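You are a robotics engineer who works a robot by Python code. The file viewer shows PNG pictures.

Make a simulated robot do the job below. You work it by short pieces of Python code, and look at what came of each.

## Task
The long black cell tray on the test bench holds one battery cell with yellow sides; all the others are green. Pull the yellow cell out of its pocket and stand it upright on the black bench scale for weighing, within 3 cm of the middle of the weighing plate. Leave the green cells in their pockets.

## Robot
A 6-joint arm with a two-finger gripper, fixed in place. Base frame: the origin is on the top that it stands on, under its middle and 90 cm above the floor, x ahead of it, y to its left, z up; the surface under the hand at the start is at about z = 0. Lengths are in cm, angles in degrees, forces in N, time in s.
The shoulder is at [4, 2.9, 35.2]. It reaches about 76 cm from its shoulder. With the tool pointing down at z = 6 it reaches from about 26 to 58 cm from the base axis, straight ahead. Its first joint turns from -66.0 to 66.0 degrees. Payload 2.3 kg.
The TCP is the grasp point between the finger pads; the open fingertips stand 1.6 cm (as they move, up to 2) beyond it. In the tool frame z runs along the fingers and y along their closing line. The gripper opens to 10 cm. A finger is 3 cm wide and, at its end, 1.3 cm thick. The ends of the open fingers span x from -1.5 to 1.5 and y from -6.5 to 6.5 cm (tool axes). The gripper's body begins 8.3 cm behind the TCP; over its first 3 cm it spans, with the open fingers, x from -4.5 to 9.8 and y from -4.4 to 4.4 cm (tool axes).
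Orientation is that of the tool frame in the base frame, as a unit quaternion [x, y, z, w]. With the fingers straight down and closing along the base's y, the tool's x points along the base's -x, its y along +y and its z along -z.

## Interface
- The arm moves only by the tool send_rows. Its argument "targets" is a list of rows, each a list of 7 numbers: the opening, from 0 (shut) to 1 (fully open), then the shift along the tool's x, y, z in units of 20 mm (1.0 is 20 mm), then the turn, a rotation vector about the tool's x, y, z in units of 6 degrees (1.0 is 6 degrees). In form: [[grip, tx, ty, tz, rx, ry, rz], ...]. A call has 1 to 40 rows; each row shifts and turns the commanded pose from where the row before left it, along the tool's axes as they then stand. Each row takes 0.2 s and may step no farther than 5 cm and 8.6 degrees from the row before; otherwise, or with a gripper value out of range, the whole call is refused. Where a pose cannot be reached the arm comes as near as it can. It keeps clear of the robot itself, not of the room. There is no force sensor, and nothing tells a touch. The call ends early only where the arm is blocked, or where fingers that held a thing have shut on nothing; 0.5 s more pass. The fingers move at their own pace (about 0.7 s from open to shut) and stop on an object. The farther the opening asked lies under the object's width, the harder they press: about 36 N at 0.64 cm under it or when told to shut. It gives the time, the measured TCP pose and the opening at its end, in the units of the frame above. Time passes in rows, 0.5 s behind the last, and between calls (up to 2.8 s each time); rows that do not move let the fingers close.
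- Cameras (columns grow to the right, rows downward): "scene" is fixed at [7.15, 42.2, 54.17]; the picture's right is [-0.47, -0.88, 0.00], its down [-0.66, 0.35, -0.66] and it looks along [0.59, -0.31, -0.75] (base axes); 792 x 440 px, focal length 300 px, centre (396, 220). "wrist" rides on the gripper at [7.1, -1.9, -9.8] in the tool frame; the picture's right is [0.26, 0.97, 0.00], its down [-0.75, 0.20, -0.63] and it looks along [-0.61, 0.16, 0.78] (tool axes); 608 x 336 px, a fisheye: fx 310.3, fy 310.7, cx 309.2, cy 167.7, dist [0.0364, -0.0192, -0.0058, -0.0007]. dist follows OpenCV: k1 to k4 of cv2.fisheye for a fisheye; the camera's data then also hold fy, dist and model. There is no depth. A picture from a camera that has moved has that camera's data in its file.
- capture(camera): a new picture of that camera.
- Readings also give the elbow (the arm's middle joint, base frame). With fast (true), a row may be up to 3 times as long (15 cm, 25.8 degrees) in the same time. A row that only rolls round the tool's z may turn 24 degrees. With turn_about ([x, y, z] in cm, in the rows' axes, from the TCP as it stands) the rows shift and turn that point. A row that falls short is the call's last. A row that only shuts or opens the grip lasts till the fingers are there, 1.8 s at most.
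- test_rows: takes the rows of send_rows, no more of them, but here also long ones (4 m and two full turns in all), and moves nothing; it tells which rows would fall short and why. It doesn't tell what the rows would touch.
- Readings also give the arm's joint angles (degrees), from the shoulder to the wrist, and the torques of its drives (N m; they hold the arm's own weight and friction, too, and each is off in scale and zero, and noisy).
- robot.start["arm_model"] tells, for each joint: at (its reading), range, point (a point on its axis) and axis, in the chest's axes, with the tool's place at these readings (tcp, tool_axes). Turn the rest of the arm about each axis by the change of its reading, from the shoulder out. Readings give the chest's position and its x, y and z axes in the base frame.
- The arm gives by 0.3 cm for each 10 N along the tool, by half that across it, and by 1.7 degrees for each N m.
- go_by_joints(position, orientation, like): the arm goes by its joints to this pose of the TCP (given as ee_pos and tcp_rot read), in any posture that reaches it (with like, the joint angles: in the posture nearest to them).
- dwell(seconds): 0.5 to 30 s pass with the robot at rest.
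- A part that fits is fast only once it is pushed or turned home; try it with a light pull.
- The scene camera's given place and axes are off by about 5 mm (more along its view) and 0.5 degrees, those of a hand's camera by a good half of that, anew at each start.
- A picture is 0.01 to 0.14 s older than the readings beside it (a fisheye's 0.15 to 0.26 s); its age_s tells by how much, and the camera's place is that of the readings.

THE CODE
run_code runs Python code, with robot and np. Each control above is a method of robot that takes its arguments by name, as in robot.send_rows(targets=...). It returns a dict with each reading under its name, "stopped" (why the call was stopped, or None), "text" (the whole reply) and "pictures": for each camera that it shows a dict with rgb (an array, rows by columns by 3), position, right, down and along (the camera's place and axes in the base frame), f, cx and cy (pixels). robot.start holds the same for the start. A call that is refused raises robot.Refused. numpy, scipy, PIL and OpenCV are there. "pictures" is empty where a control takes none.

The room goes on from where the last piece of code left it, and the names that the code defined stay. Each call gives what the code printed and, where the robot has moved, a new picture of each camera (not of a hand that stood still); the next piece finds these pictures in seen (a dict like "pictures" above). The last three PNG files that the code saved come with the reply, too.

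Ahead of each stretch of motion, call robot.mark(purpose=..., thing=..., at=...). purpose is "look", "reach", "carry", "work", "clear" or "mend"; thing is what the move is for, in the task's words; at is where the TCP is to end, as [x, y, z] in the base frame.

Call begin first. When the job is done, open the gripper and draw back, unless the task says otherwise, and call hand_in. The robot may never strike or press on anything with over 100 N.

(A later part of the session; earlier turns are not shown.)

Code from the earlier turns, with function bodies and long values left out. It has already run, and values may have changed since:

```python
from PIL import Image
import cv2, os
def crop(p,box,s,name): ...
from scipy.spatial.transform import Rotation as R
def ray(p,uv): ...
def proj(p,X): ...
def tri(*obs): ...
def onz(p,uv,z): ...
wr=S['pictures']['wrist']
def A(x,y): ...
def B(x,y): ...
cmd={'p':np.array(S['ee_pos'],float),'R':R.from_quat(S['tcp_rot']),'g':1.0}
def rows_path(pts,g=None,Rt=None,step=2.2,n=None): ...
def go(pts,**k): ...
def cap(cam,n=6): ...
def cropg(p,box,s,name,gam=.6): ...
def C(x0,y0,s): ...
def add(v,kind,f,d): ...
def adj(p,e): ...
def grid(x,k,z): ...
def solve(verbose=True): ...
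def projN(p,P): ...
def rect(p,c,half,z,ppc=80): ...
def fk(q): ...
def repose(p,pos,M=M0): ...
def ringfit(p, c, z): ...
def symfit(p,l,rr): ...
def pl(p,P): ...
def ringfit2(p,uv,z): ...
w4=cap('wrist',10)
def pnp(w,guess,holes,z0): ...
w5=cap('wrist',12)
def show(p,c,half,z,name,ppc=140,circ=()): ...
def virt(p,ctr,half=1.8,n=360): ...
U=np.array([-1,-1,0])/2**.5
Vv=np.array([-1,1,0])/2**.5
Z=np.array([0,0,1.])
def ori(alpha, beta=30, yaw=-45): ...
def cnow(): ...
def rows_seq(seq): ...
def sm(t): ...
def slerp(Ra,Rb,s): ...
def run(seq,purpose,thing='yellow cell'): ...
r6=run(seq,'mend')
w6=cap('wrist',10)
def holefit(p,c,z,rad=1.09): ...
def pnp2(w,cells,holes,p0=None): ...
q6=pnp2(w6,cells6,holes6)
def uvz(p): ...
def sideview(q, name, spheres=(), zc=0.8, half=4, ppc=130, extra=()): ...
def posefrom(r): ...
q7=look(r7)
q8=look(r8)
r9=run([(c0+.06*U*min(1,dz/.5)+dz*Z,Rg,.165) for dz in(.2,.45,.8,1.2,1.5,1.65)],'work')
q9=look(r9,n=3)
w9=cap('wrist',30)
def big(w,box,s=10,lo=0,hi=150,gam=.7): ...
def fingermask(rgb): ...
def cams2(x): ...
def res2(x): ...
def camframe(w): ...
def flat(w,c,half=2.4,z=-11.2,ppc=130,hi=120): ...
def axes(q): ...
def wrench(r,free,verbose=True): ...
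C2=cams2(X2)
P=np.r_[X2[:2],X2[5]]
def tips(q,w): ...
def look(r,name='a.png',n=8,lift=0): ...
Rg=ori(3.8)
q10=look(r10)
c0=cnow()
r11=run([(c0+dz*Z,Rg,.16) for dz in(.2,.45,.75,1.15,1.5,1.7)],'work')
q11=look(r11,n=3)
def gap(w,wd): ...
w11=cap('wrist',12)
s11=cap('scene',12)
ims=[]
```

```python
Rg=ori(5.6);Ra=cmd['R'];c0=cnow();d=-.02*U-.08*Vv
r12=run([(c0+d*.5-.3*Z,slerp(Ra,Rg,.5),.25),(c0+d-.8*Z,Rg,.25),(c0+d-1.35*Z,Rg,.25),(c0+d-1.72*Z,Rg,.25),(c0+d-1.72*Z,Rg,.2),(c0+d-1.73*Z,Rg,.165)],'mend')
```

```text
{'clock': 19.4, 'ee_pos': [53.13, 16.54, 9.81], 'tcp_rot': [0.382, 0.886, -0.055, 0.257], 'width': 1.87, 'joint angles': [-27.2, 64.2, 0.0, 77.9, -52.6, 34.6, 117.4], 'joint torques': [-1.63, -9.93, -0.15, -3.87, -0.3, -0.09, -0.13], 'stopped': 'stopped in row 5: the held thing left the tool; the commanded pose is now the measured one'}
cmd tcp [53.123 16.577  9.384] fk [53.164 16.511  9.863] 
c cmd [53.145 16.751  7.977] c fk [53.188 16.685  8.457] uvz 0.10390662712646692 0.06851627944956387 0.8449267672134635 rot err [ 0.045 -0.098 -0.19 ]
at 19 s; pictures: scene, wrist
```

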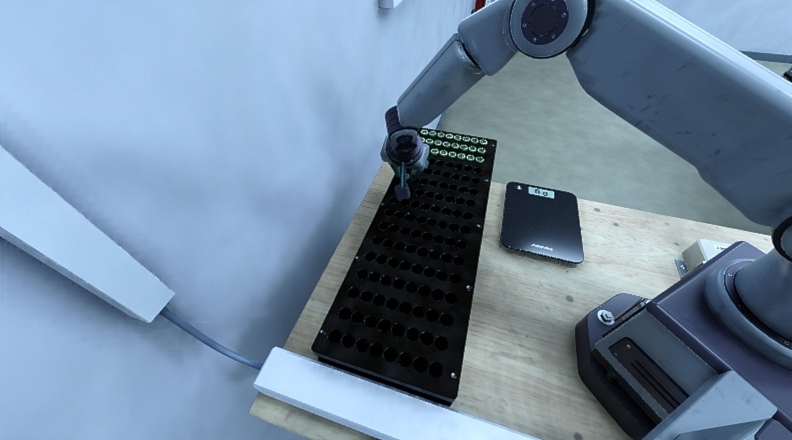

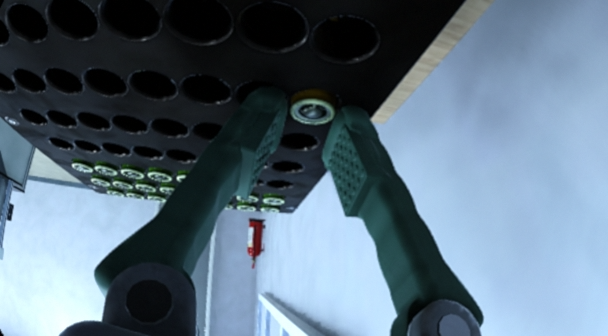

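```python
free=np.mean([r['joint torques'] for r in(r6,r9,r11)],0)
q12=look(r12);wrench(r12,free);print(gap(q12,r12['width']))
```

```text
taken
rms 0.3 cam [-9.241  5.798  6.93 ] delta [-0.057 -0.006  0.022 -0.044  0.177  0.151] protr 0.43
A [ 1.806 -0.054  0.485] B [-1.506 -0.058  0.828] mid [ 0.15  -0.056  0.656]
cell [ 0.028 -0.113]
A F on hand uvz [ 1.2 -0.1  0.6] chi2 26.0 [ 0.27 -0.9   0.44 -0.04 -0.08  0.05]
mid F on hand uvz [ 1.3 -0.1  0.7] chi2 24.5 [ 0.24 -0.83  0.46 -0.04 -0.09  0.05]
B F on hand uvz [ 1.3 -0.1  0.9] chi2 23.1 [ 0.22 -0.76  0.48 -0.04 -0.1   0.04]
[0.695 2.61  1.915]
at 19 s; pictures: a.png
```

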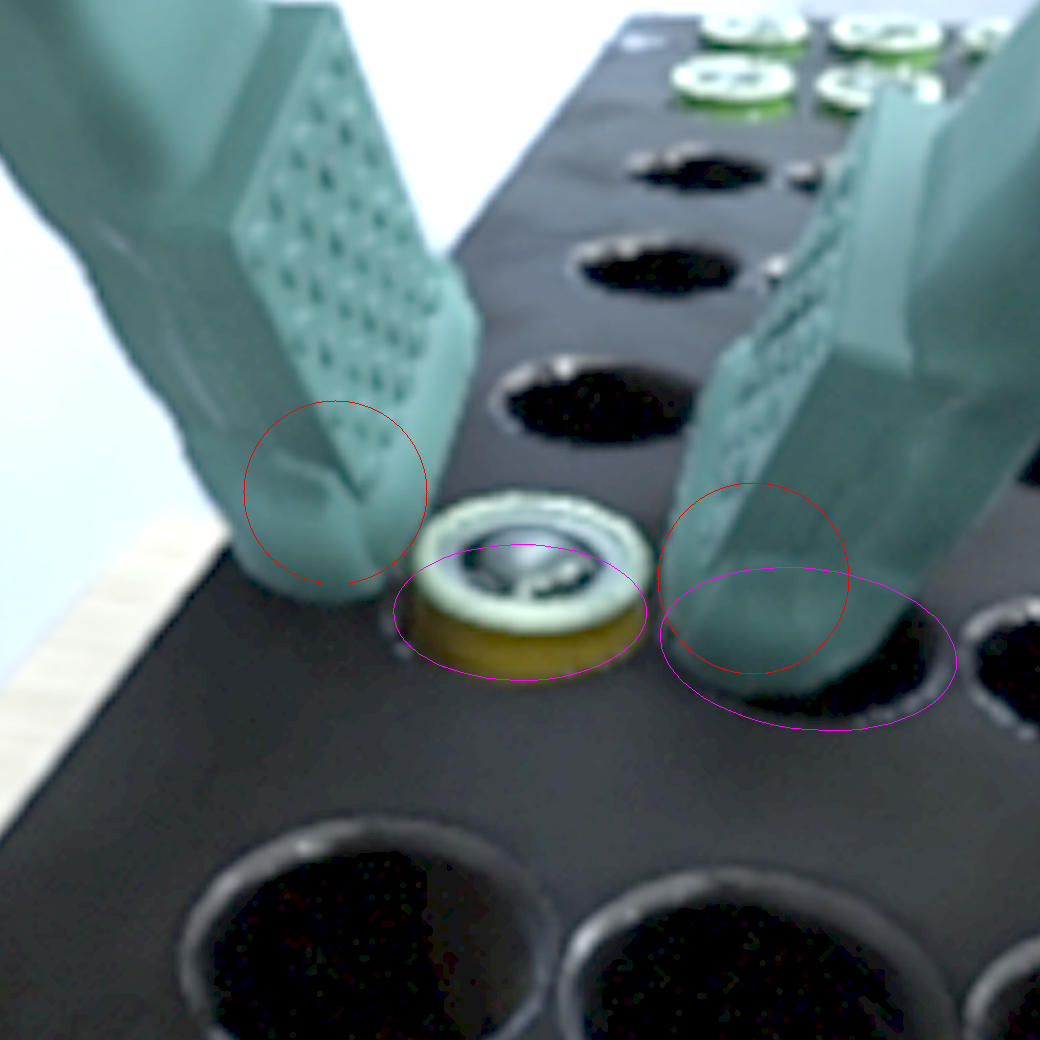

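```python
def resync(r):
    p,M=posefrom(r);cmd['p']=p.copy();cmd['R']=R.from_matrix(M);cmd['g']=r['width']/10
resync(r12);Rg=cmd['R'];c0=cnow()
r13=run([(c0-.45*Z,Rg,.2),(c0-.5*Z,Rg,.2),(c0-.51*Z,Rg,.16)],'mend')
```

```text
{'clock': 20.3, 'ee_pos': [53.11, 16.53, 9.78], 'tcp_rot': [0.381, 0.886, -0.055, 0.259], 'width': 1.87, 'joint angles': [-27.2, 64.2, 0.0, 78.1, -53.3, 34.5, 118.2], 'joint torques': [-2.25, -5.56, -0.2, -2.5, 0.11, -0.84, -0.13], 'stopped': None}
cmd tcp [53.164 16.511  9.353] fk [53.189 16.451  9.853] 
c cmd [53.188 16.685  7.947] c fk [53.22  16.624  8.447] uvz 0.12413643660186972 0.0025596016715698903 0.8351209960226598 rot err [-0.057 -0.279 -0.086]
at 20 s; pictures: scene, wrist
```

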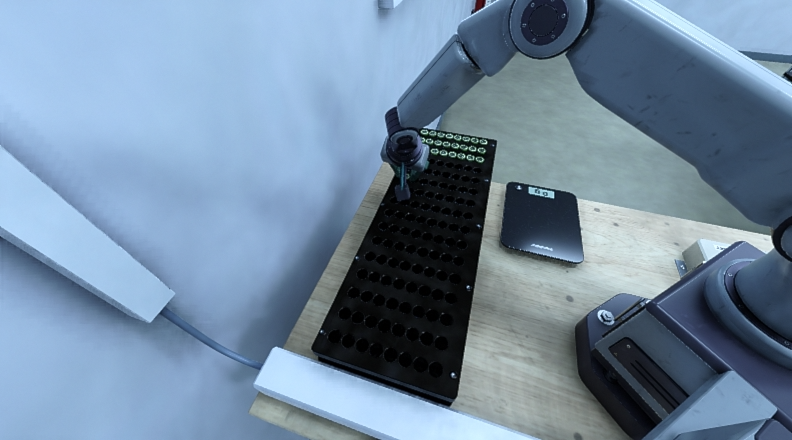

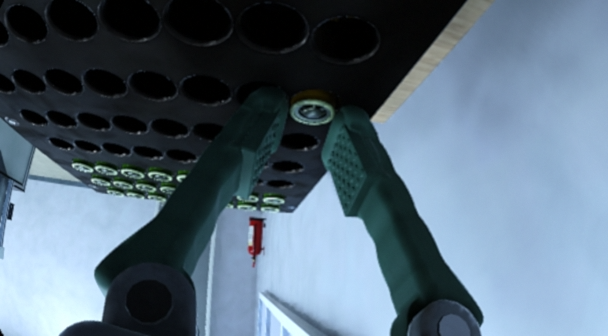

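```python
q13=look(r13);wrench(r13,free);print(gap(q13,r13['width']))
```

```text
taken
rms 0.38 cam [-9.252  5.819  6.863] delta [-0.017 -0.03  -0.026 -0.022  0.151  0.047] protr 0.43
A [ 1.808 -0.058  0.462] B [-1.504 -0.065  0.808] mid [ 0.152 -0.062  0.635]
cell [ 0.014 -0.127]
A F on hand uvz [ 2.9  0.1 10. ] chi2 61.1 [ 0.55 -1.16  0.36  0.03 -0.07  0.14]
mid F on hand uvz [ 3.5 -0.  10.5] chi2 28.0 [ 0.33 -0.9   0.42  0.01 -0.09  0.06]
B F on hand uvz [ 4.3  0.2 11. ] chi2 18.9 [ 0.25 -0.72  0.4  -0.06 -0.1  -0.02]
[0.72 2.59 1.87]
at 20 s; pictures: a.png
```

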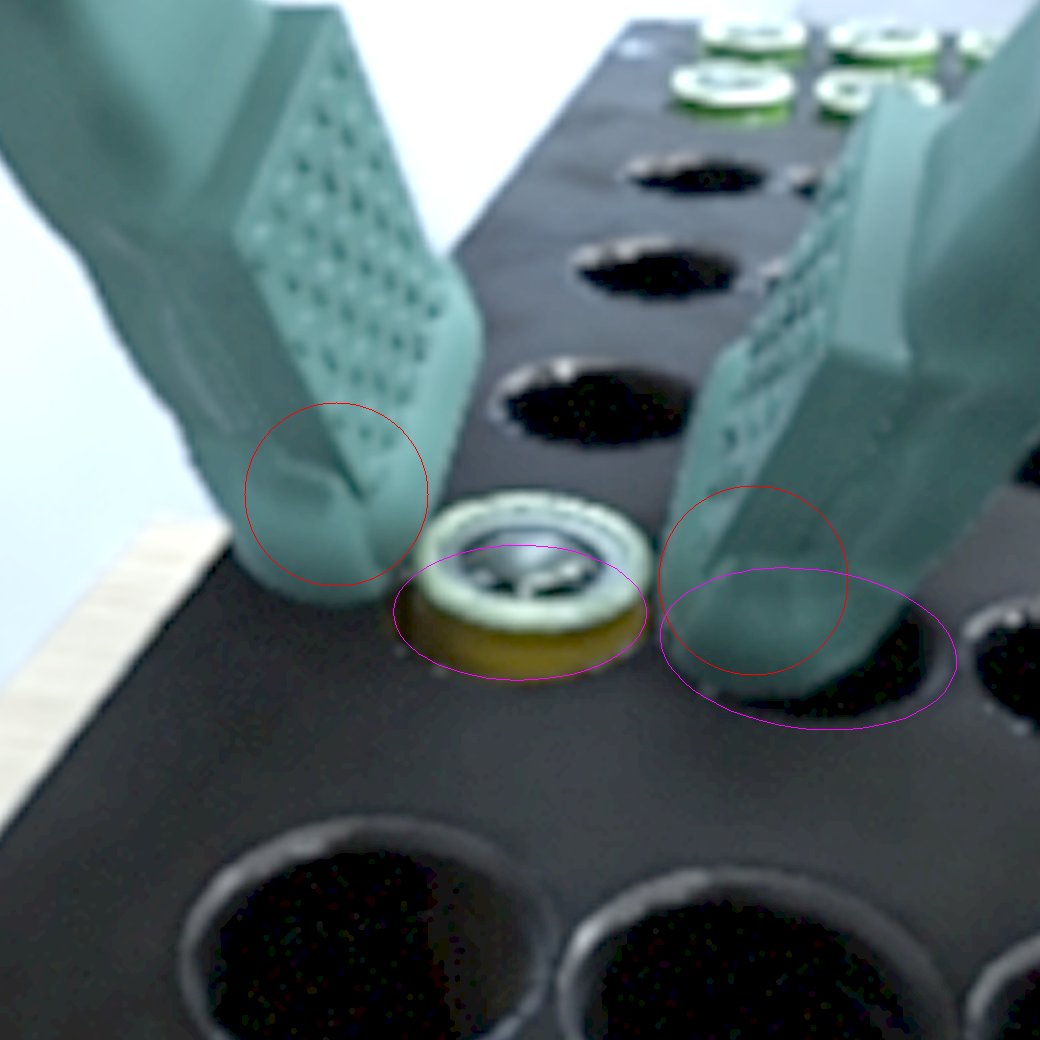

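```python
c0=cnow()
r14=run([(c0+.25*Z,Rg,.16),(c0+.48*Z,Rg,.16)],'work')
w14a=cap('wrist',1);print(gap(w14a,r14['width']))
```

```text
{'clock': 20.9, 'ee_pos': [53.12, 16.53, 9.8], 'tcp_rot': [0.383, 0.885, -0.057, 0.257], 'width': 1.82, 'joint angles': [-27.3, 64.3, 0.0, 77.8, -52.7, 34.9, 117.4], 'joint torques': [-2.37, -10.67, -0.2, -4.06, -0.2, -0.31, -0.06], 'stopped': None}
cmd tcp [53.164 16.511  9.833] fk [53.129 16.504  9.841] 
c cmd [53.188 16.685  8.427] c fk [53.152 16.671  8.433] uvz 0.13976006904089283 0.08407245709024874 0.8216996634940212 rot err [-0.305  0.048  0.032]
taken
[0.735 2.57  1.835]
at 21 s; pictures: scene, wrist
```

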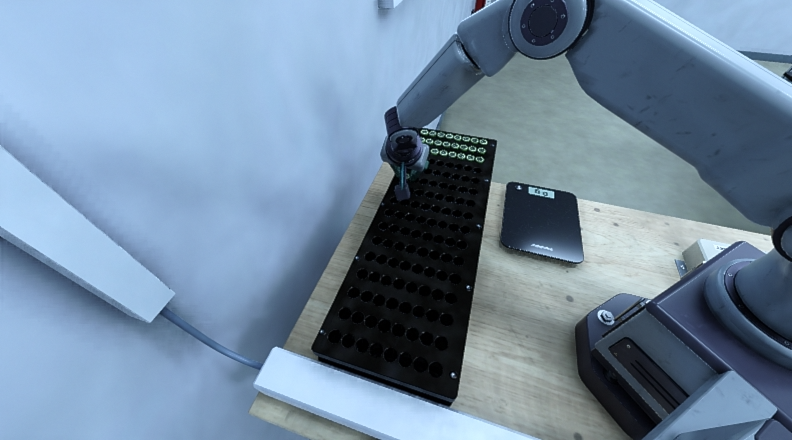

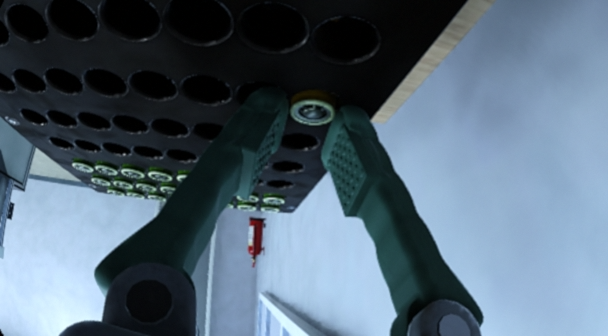

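```python
q14=look(r14,n=4);wrench(r14,free);print(gap(q14,r14['width']))
```

```text
taken
rms 0.28 cam [-9.245  5.826  6.86 ] delta [-0.028 -0.021  0.046 -0.149  0.128  0.324] protr 0.437
A [ 1.788 -0.058  0.467] B [-1.475 -0.065  0.8  ] mid [ 0.156 -0.062  0.633]
cell [ 0.028 -0.141]
A F on hand uvz [ 1.8 -1.6 -0.4] chi2 14.2 [ 0.13 -0.66  0.38 -0.05 -0.08  0.  ]
mid F on hand uvz [ 1.8 -1.6 -0.3] chi2 15.8 [ 0.13 -0.63  0.4  -0.07 -0.08 -0.02]
B F on hand uvz [ 1.8 -1.5 -0.3] chi2 19.1 [ 0.16 -0.62  0.4  -0.1  -0.08 -0.04]
[0.74 2.57 1.83]
at 21 s; pictures: a.png
```

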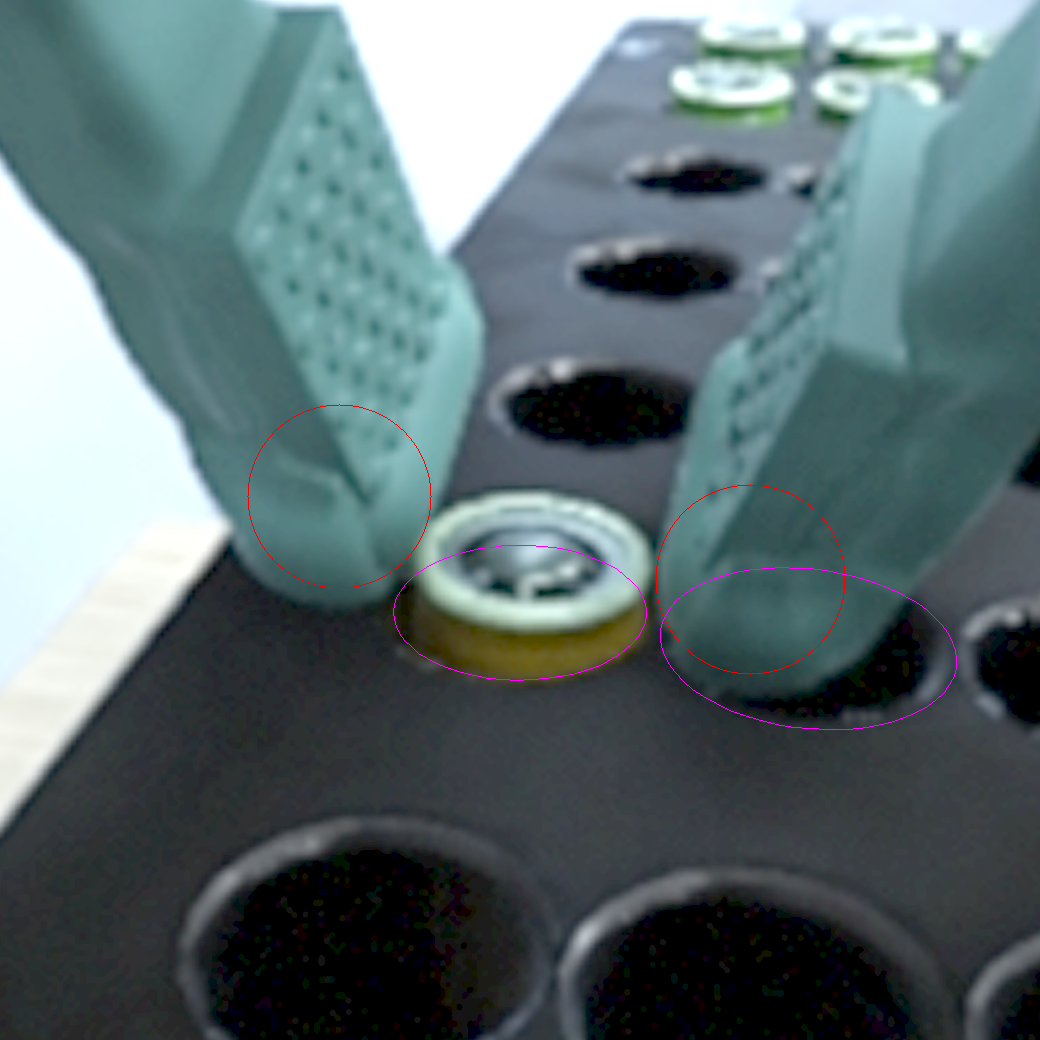

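```python
c0=cnow()
r15=run([(c0+.06*Z,Rg,.16),(c0+.13*Z,Rg,.16)],'work')
w15a=cap('wrist',1);print(gap(w15a,r15['width']))
```

```text
{'clock': 22.4, 'ee_pos': [53.25, 16.59, 9.93], 'tcp_rot': [0.383, 0.885, -0.054, 0.258], 'width': 1.64, 'joint angles': [-27.2, 63.9, 0.0, 78.2, -52.8, 34.4, 117.7], 'joint torques': [-1.62, -10.45, -0.17, -2.95, -0.31, -0.03, -0.04], 'stopped': 'stopped in row 2: the held thing left the tool; the commanded pose is now the measured one'}
cmd tcp [53.164 16.511  9.963] fk [53.176 16.543 10.019] 
c cmd [53.188 16.685  8.557] c fk [53.205 16.722  8.613] uvz 0.06565410865413761 0.08251680604182589 1.001533086442377 rot err [ 0.182 -0.195 -0.003]
taken
[0.845 2.475 1.63 ]
at 22 s; pictures: scene, wrist
```

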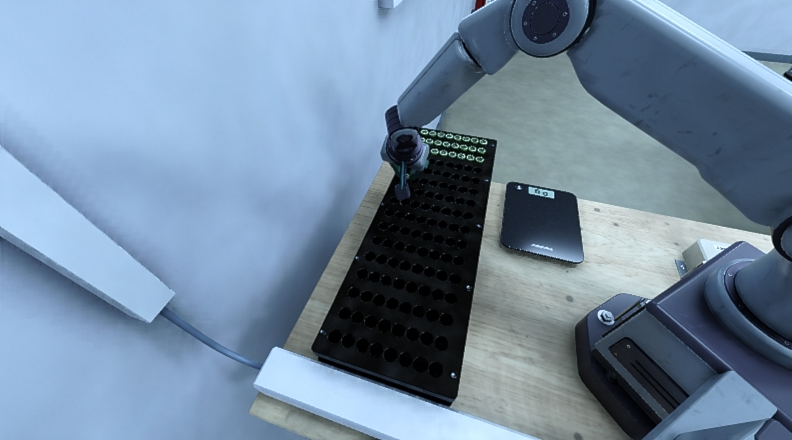

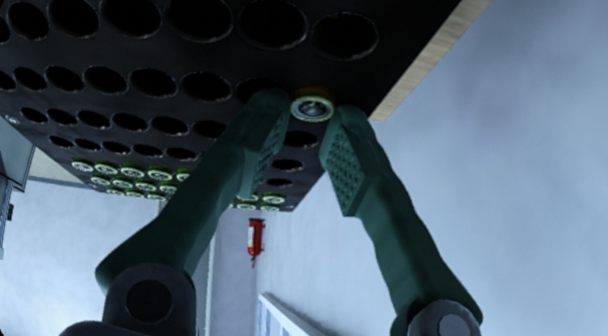

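```python
q15=look(r15,n=4);wrench(r15,free);print(gap(q15,r15['width']))
```

```text
taken
rms 0.31 cam [-9.238  5.81   7.041] delta [-0.058 -0.035  0.041 -0.06   0.092  0.005] protr 0.433
A [ 1.676 -0.045  0.634] B [-1.407 -0.051  0.959] mid [ 0.135 -0.048  0.797]
cell [ 0.028 -0.113]
A F on hand uvz [ 0.3 -0.8  0.6] chi2 5.5 [ 0.16 -0.09 -0.09  0.09 -0.02 -0.04]
mid F on hand uvz [ 0.4 -0.8  0.6] chi2 7.1 [ 0.16 -0.09 -0.09  0.07 -0.02 -0.05]
B F on hand uvz [ 0.4 -0.7  0.6] chi2 9.3 [ 0.18 -0.1  -0.11  0.05 -0.01 -0.07]
[0.845 2.475 1.63 ]
at 22 s; pictures: a.png
```

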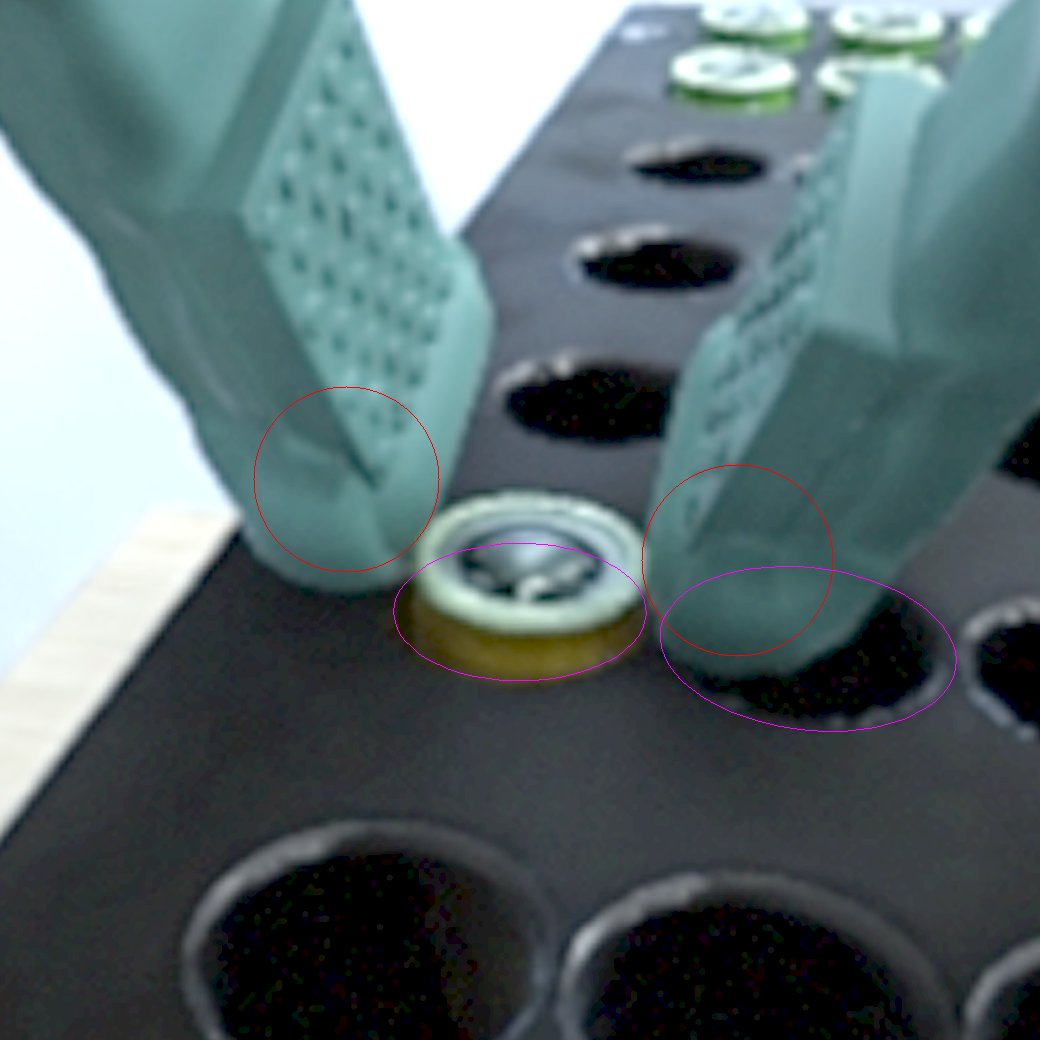

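```python
resync(r15)
q15=look(r15,n=12)
from scipy.ndimage import map_coordinates
from scipy.optimize import minimize
def cellfit(q,z=.40):
    a=np.linspace(0,2*np.pi,72,endpoint=False);b=q['rgb'].astype(float);b=b[...,0]+b[...,2]-b[...,1]*.8
    def sc_(x):
        s=0
        for rad,wt in((.86,1),(.78,.6),(.94,.6),(.6,-1),(1.15,-1)):
            uv=projN(q,np.stack([x[0]+rad*np.cos(a),x[1]+rad*np.sin(a),np.full_like(a,z)],-1))
            s+=wt*map_coordinates(b,[uv[:,1],uv[:,0]],order=3).mean()
        return -s
    o=minimize(sc_,[0,0],method='Nelder-Mead',options=dict(initial_simplex=[[0,0],[.1,0],[0,.1]],xatol=.002,fatol=.01));return np.r_[o.x,z]
ims=[]
for nm,q,g_ in(('w6',q6,2.66),('w7',q7,2.66),('w8',q8,1.79),('w9',q9,3.08),('w10',q10,1.805),('w11',q11,1.595),('w12',q12,1.915),('w13',q13,1.87),('w14',q14,1.83),('w15',q15,1.63)):
    if nm in C2: q=dict(C2[nm]);q['position']=q['position']-P
    c=cellfit(q);T=tips(q,g_)
    print(nm,'cell',uvz(c)[:2],'A',uvz(T[0]),'B',uvz(T[1]),'dA %.3f dB %.3f'%((T[0]-c)@U,-(T[1]-c)@U))
    if nm in('w8','w10','w14','w15'):
        sideview(q,'t.png',zc=.5,half=2,ppc=160);ims.append(np.array(Image.open('t.png'))[80:560])
os.remove('t.png')
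Image.fromarray(np.vstack([np.hstack(ims[:2]),np.hstack(ims[2:])])).save('b.png')
```

```text
taken
rms 0.31 cam [-9.234  5.814  7.039] delta [-0.053 -0.035  0.043 -0.054  0.076 -0.005] protr 0.433
A [ 1.674 -0.046  0.632] B [-1.409 -0.052  0.957] mid [ 0.133 -0.049  0.795]
cell [ 0.028 -0.113]
w6 cell [-0.129  0.05 ] A [ 1.956 -0.253  1.125] B [-2.145 -0.258  1.52 ] dA 2.084 dB 2.016
w7 cell [-0.092  0.032] A [ 2.049 -0.159  0.422] B [-2.051 -0.164  0.818] dA 2.142 dB 1.959
w8 cell [ 0.069 -0.009] A [ 1.786 -0.176  0.478] B [-1.45  -0.188  0.779] dA 1.718 dB 1.518
w9 cell [-0.024  0.015] A [ 2.372 -0.157  1.02 ] B [-2.146 -0.153  1.471] dA 2.396 dB 2.121
w10 cell [ 0.042 -0.026] A [1.737 0.061 0.574] B [-1.52   0.068  0.803] dA 1.695 dB 1.562
w11 cell [-0.114 -0.113] A [1.703 0.157 1.796] B [-1.346  0.164  1.993] dA 1.817 dB 1.232
w12 cell [ 0.053 -0.164] A [ 1.828 -0.055  0.48 ] B [-1.529 -0.06   0.827] dA 1.775 dB 1.582
w13 cell [ 0.039 -0.17 ] A [ 1.808 -0.058  0.462] B [-1.504 -0.065  0.808] dA 1.769 dB 1.543
w14 cell [ 0.036 -0.172] A [ 1.793 -0.059  0.466] B [-1.48  -0.065  0.799] dA 1.756 dB 1.517
w15 cell [ 0.027 -0.133] A [ 1.669 -0.045  0.634] B [-1.404 -0.051  0.957] dA 1.643 dB 1.430
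at 22 s; pictures: a.png, b.png
```

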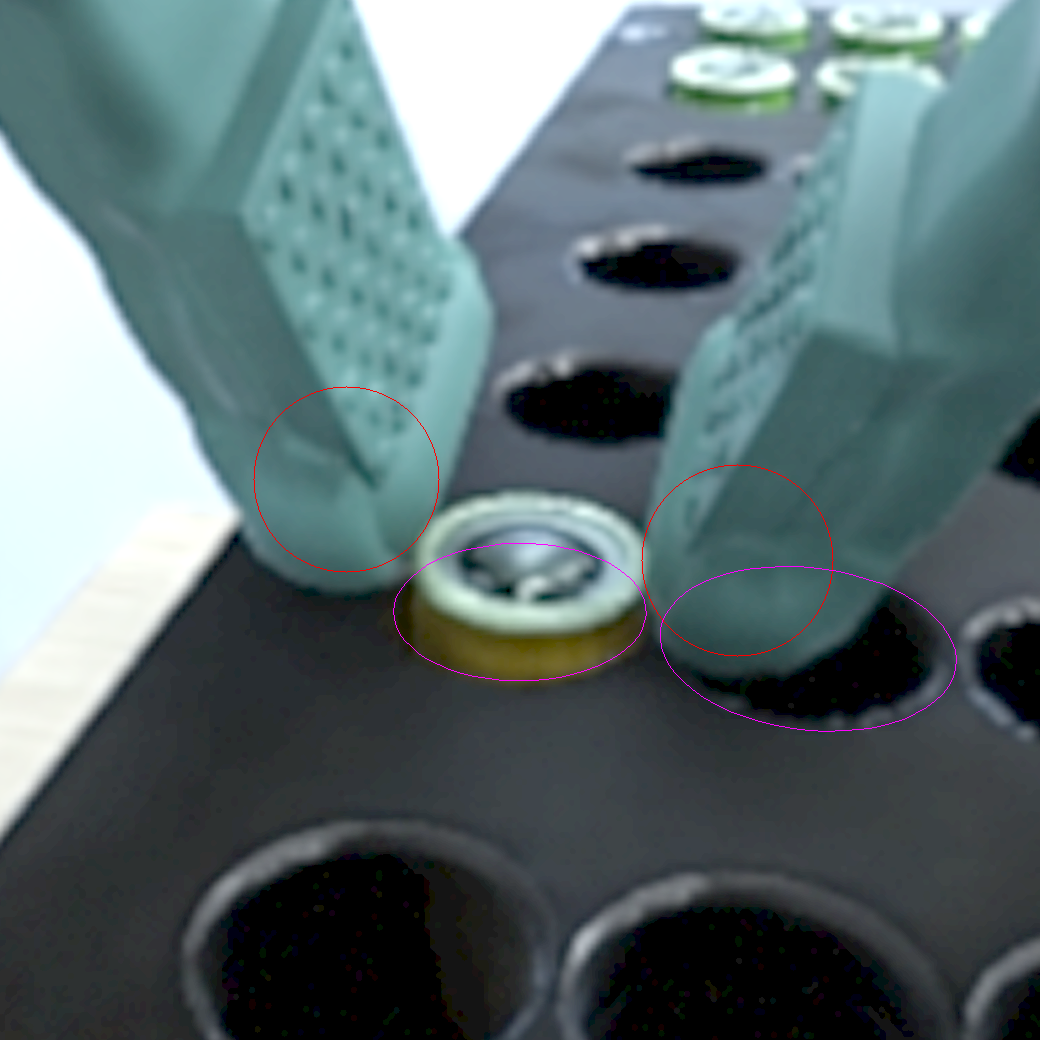

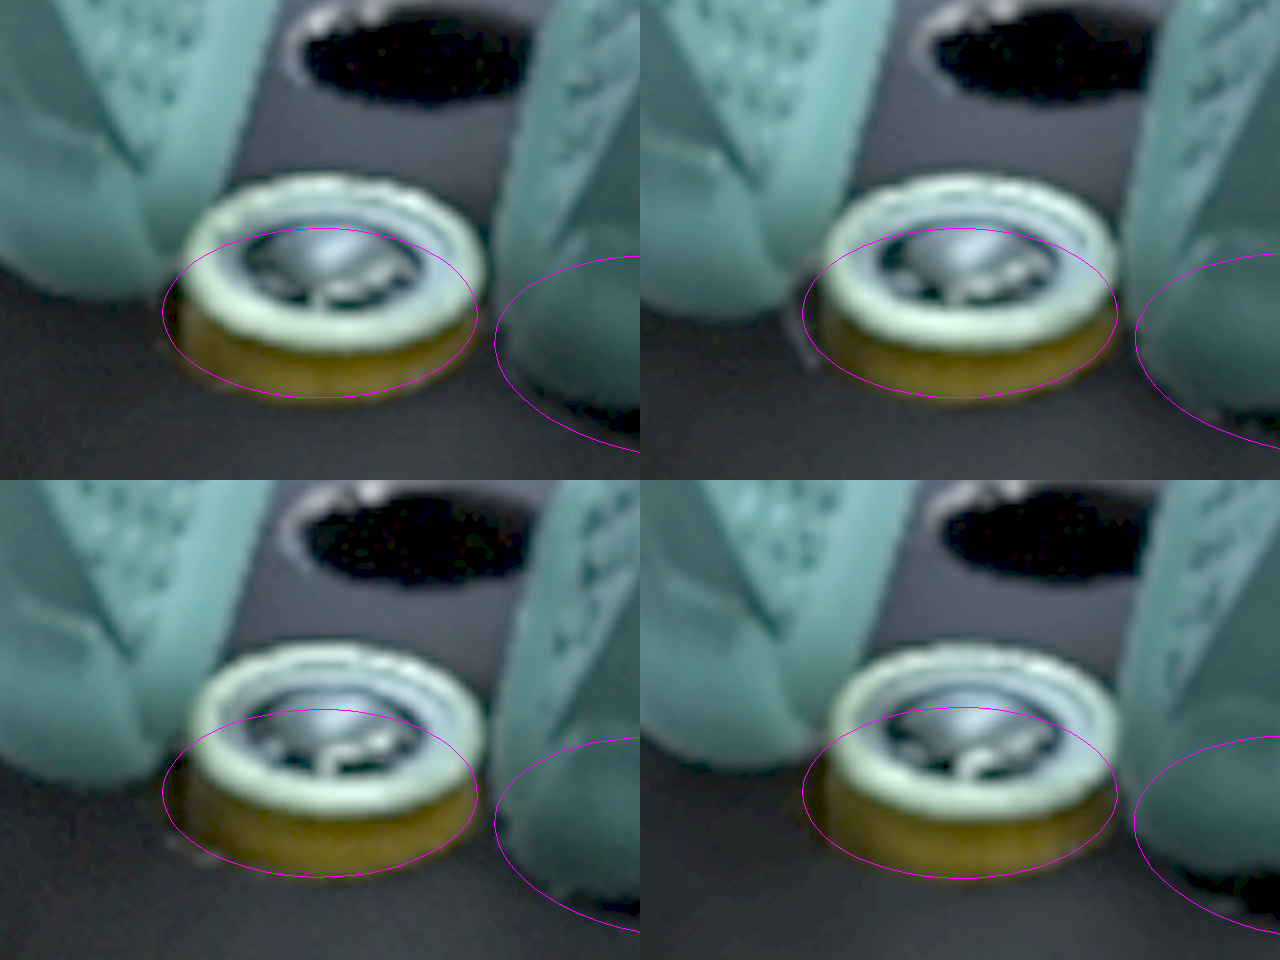

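```python
Rg=ori(2.0);Ra=cmd['R'];c0=cnow();d=-.10*U+.03*Vv
r16=run([(c0+d*.2+.02*Z,slerp(Ra,Rg,.2),.23),(c0+d-.05*Z,Rg,.23),(c0+d-.38*Z,Rg,.23),(c0+d-.39*Z,Rg,.158)],'mend')
```

```text
{'clock': 23.7, 'ee_pos': [53.36, 16.7, 9.84], 'tcp_rot': [0.375, 0.89, -0.085, 0.244], 'width': 1.7, 'joint angles': [-27.7, 66.1, 0.0, 72.4, -46.5, 40.3, 109.4], 'joint torques': [-2.35, -7.12, -0.17, -2.07, 0.09, -0.68, -0.08], 'stopped': None}
cmd tcp [53.296 16.703  9.636] fk [53.279 16.676  9.931] 
c cmd [53.255 16.814  8.223] c fk [53.232 16.785  8.519] uvz 0.002153156621985079 0.10720238307054826 0.9069347672982229 rot err [-0.116  0.218 -0.238]
at 24 s; pictures: scene, wrist
```

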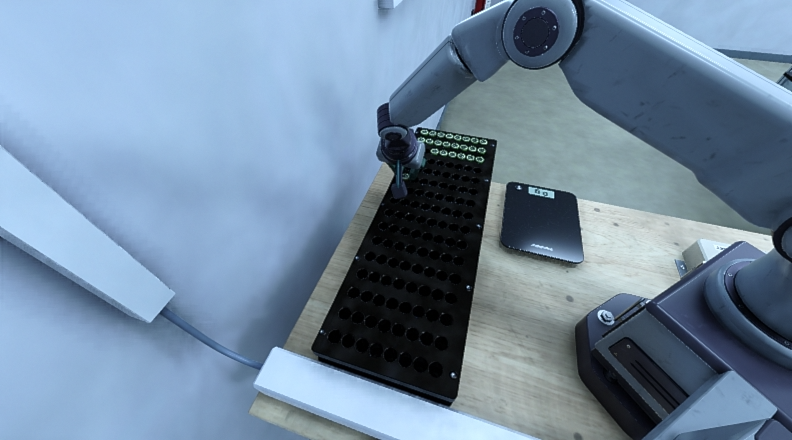

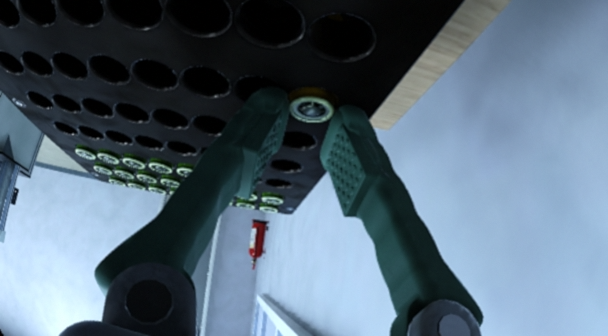

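```python
def report(r,lift=0,n=6):
    q=look(r,n=n,lift=lift);g_=gap(q,r['width'])[2];c=cellfit(q,.4+lift);T=tips(q,g_)
    print('gap',g_,'cell',uvz(c),'A',uvz(T[0]),'B',uvz(T[1]),'dA %.3f dB %.3f'%((T[0]-c)@U,-(T[1]-c)@U),'web clearance %.3f'%(np.hypot(T[0]@U-1.2,T[0][2]-.06)-.75))
    print(wrench(r,free,False)['mid']);return q
q16=report(r16)
```

```text
taken
rms 0.78 cam [-8.833  6.236  7.176] delta [ 0.001  0.021  0.032 -0.104  0.152  0.146] protr 0.426
A [ 1.58  -0.02   0.705] B [-1.578 -0.028  0.814] mid [ 0.001 -0.024  0.759]
cell [ 0.057 -0.113]
gap 1.73 cell [ 0.01  -0.143  0.4  ] A [ 1.595 -0.021  0.703] B [-1.593 -0.029  0.812] dA 1.585 dB 1.603 web clearance 0.004
[ 2.408 -0.889  7.966]
at 24 s; pictures: a.png
```

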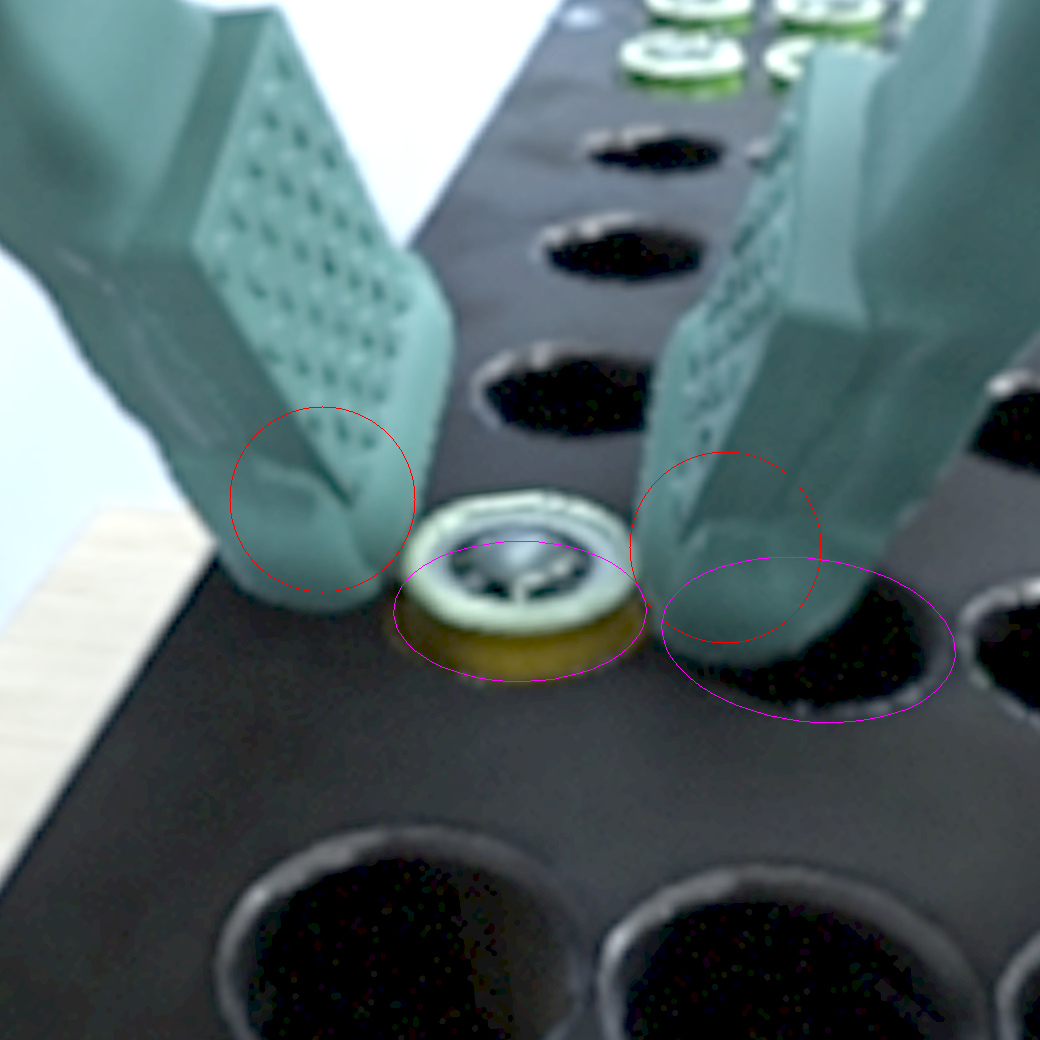

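```python
c0=cnow();d=-.02*U+.05*Vv
r17=run([(c0+d*s+dz*Z,Rg,.158) for s,dz in((0,.22),(0,.4),(.5,.6),(1,.85),(1,1.03))],'work')
```

```text
{'clock': 25.2, 'ee_pos': [53.23, 16.66, 10.52], 'tcp_rot': [0.375, 0.891, -0.084, 0.243], 'width': 1.7, 'joint angles': [-27.7, 65.1, 0.0, 72.9, -45.9, 40.6, 108.6], 'joint torques': [-1.28, -11.55, -0.19, -3.2, -0.39, 0.2, -0.13], 'stopped': None}
cmd tcp [53.275 16.753 10.666] fk [53.227 16.693 10.557] 
c cmd [53.233 16.864  9.253] c fk [53.177 16.802  9.145] uvz 0.028785025969122264 0.15884462772580182 1.5333091117206177 rot err [-0.065  0.337 -0.136]
at 25 s; pictures: scene, wrist
```

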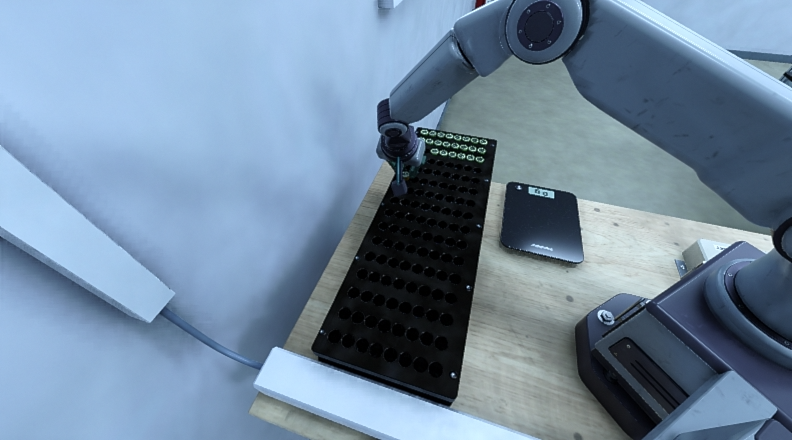

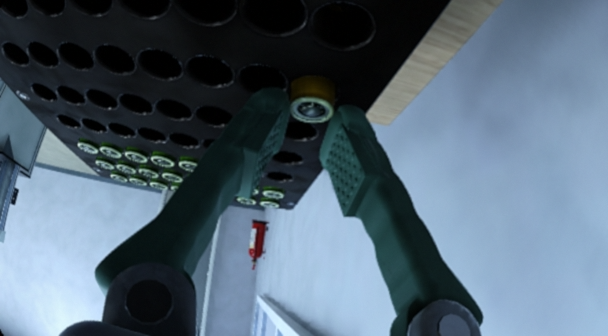

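```python
q17=report(r17,lift=.7)
```

```text
taken
rms 0.21 cam [-8.872  6.248  7.779] delta [ 0.026 -0.019  0.052 -0.137  0.086  0.216] protr 0.445
A [1.596 0.027 1.292] B [-1.562  0.02   1.401] mid [0.017 0.023 1.346]
cell [0.127 0.099]
gap 1.66 cell [0.052 0.059 1.1  ] A [1.576 0.028 1.295] B [-1.542  0.021  1.402] dA 1.524 dB 1.594 web clearance 0.541
[-0.446 -0.683 -1.75 ]
at 25 s; pictures: a.png
```

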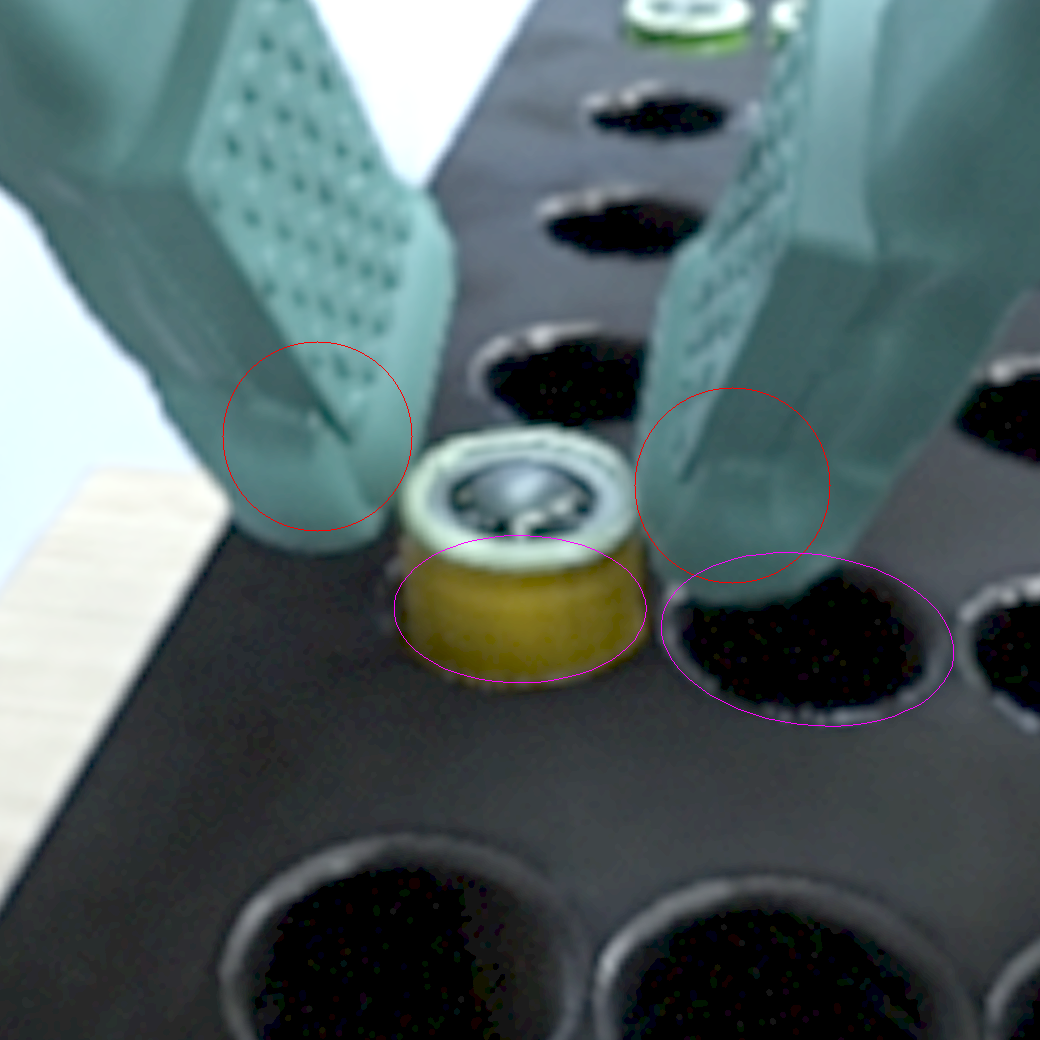

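```python
c0=cnow()
r18=run([(c0-.02*U+.2*Z,Rg,.158),(c0-.06*U+.42*Z,Rg,.158),(c0-.25*U+.38*Z,Rg,.158),(c0-.46*U+.29*Z,Rg,.158)],'work')
```

```text
{'clock': 26.3, 'ee_pos': [53.5, 16.8, 11.06], 'tcp_rot': [0.376, 0.89, -0.089, 0.242], 'width': 1.65, 'joint angles': [-27.8, 65.2, 0.0, 71.4, -44.5, 42.1, 107.0], 'joint torques': [-3.29, -11.25, -0.19, -5.52, -0.39, -1.17, -0.07], 'stopped': None}
cmd tcp [53.6   17.078 10.956] fk [53.414 16.838 10.95 ] 
c cmd [53.559 17.189  9.543] c fk [53.357 16.941  9.537] uvz -0.19675190251360627 0.1293299518344372 1.9257026767768082 rot err [-0.343  0.651 -0.399]
at 26 s; pictures: scene, wrist
```

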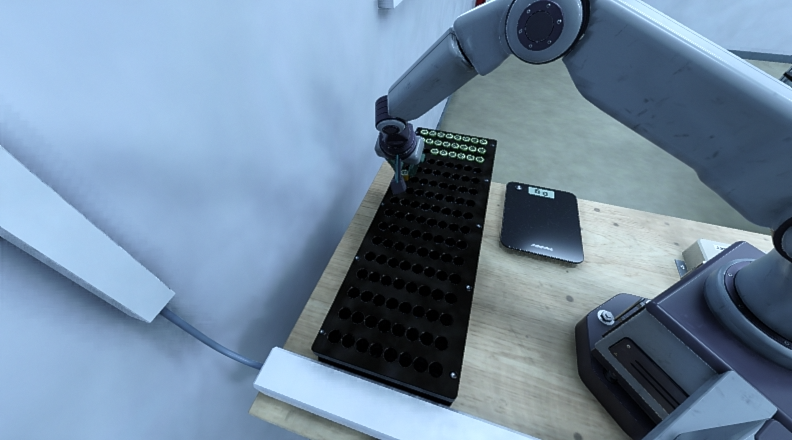

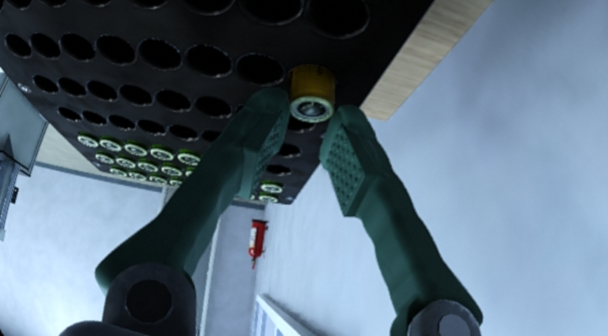

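```python
q18=report(r18,lift=.92)
```

```text
taken
rms 0.21 cam [-8.696  6.375  8.291] delta [-0.089  0.06   0.006 -0.213  0.41   0.364] protr 0.433
A [ 1.376 -0.003  1.802] B [-1.732 -0.01   1.9  ] mid [-0.178 -0.006  1.851]
cell [-0.141 -0.283]
gap 1.65 cell [-0.243 -0.348  1.32 ] A [ 1.376 -0.003  1.802] B [-1.732 -0.01   1.9  ] dA 1.620 dB 1.489 web clearance 1.000
[ 5.929 -1.106  0.068]
at 26 s; pictures: a.png
```

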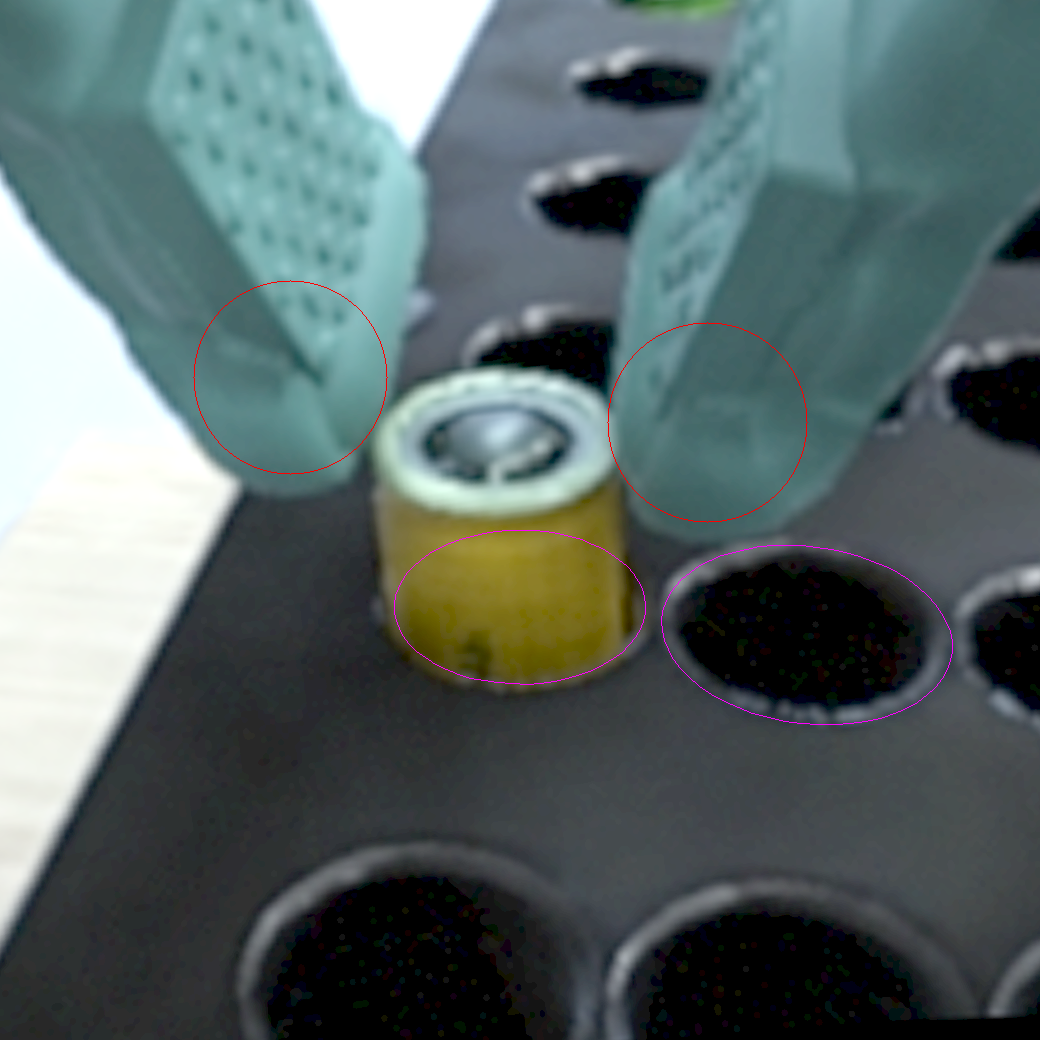

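```python
c0=cnow();c1_=c0-.31*U;K=c1_+.92*U-.42*Z
seq=[(c0-.12*U,Rg,.158),(c1_,Rg,.22)]
for s in(.06,.3,.6,.87,1):
    Ri=ori(2-9*s);seq.append((K+(Ri*Rg.inv()).apply(c1_-K)-.08*s*Z,Ri,.22))
r19=run(seq,'work')
```

```text
{'clock': 28.0, 'ee_pos': [53.9, 17.18, 10.71], 'tcp_rot': [0.352, 0.898, -0.159, 0.212], 'width': 2.22, 'joint angles': [-28.8, 72.3, 0.0, 55.2, -37.5, 57.1, 93.8], 'joint torques': [-3.59, -12.55, -0.16, -4.94, -0.51, -1.27, 0.0], 'stopped': None}
cmd tcp [54.014 17.492 10.717] fk [53.876 17.185 10.726] 
c cmd [53.816 17.447  9.314] c fk [53.661 17.127  9.327] uvz -0.5430369112978347 0.04652300988595204 1.7150141915126174 rot err [-0.512  0.719  0.045]
at 28 s; pictures: scene, wrist
```

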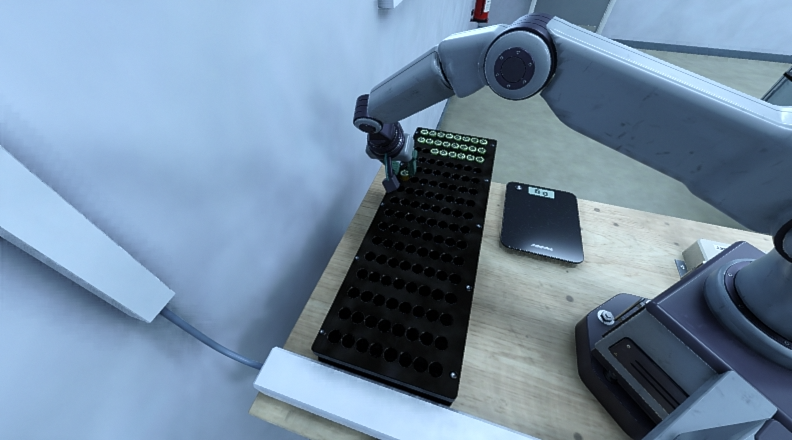

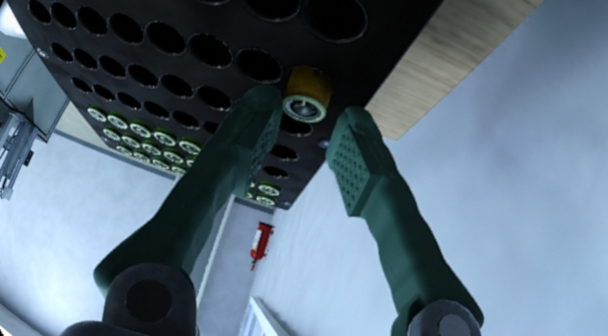

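```python
q19=report(r19,lift=1.08)
```

```text
taken
rms 0.2 cam [-7.624  7.33   8.216] delta [0.061 0.036 0.045 0.002 0.084 0.136] protr 0.425
A [ 1.267 -0.1    1.764] B [-2.38  -0.094  1.269] mid [-0.556 -0.097  1.516]
cell [-0.042  0.184]
gap 2.26 cell [-0.141  0.105  1.48 ] A [ 1.287 -0.101  1.764] B [-2.399 -0.096  1.265] dA 1.428 dB 2.258 web clearance 0.956
[ 6.23  -1.024 -0.887]
at 28 s; pictures: a.png
```

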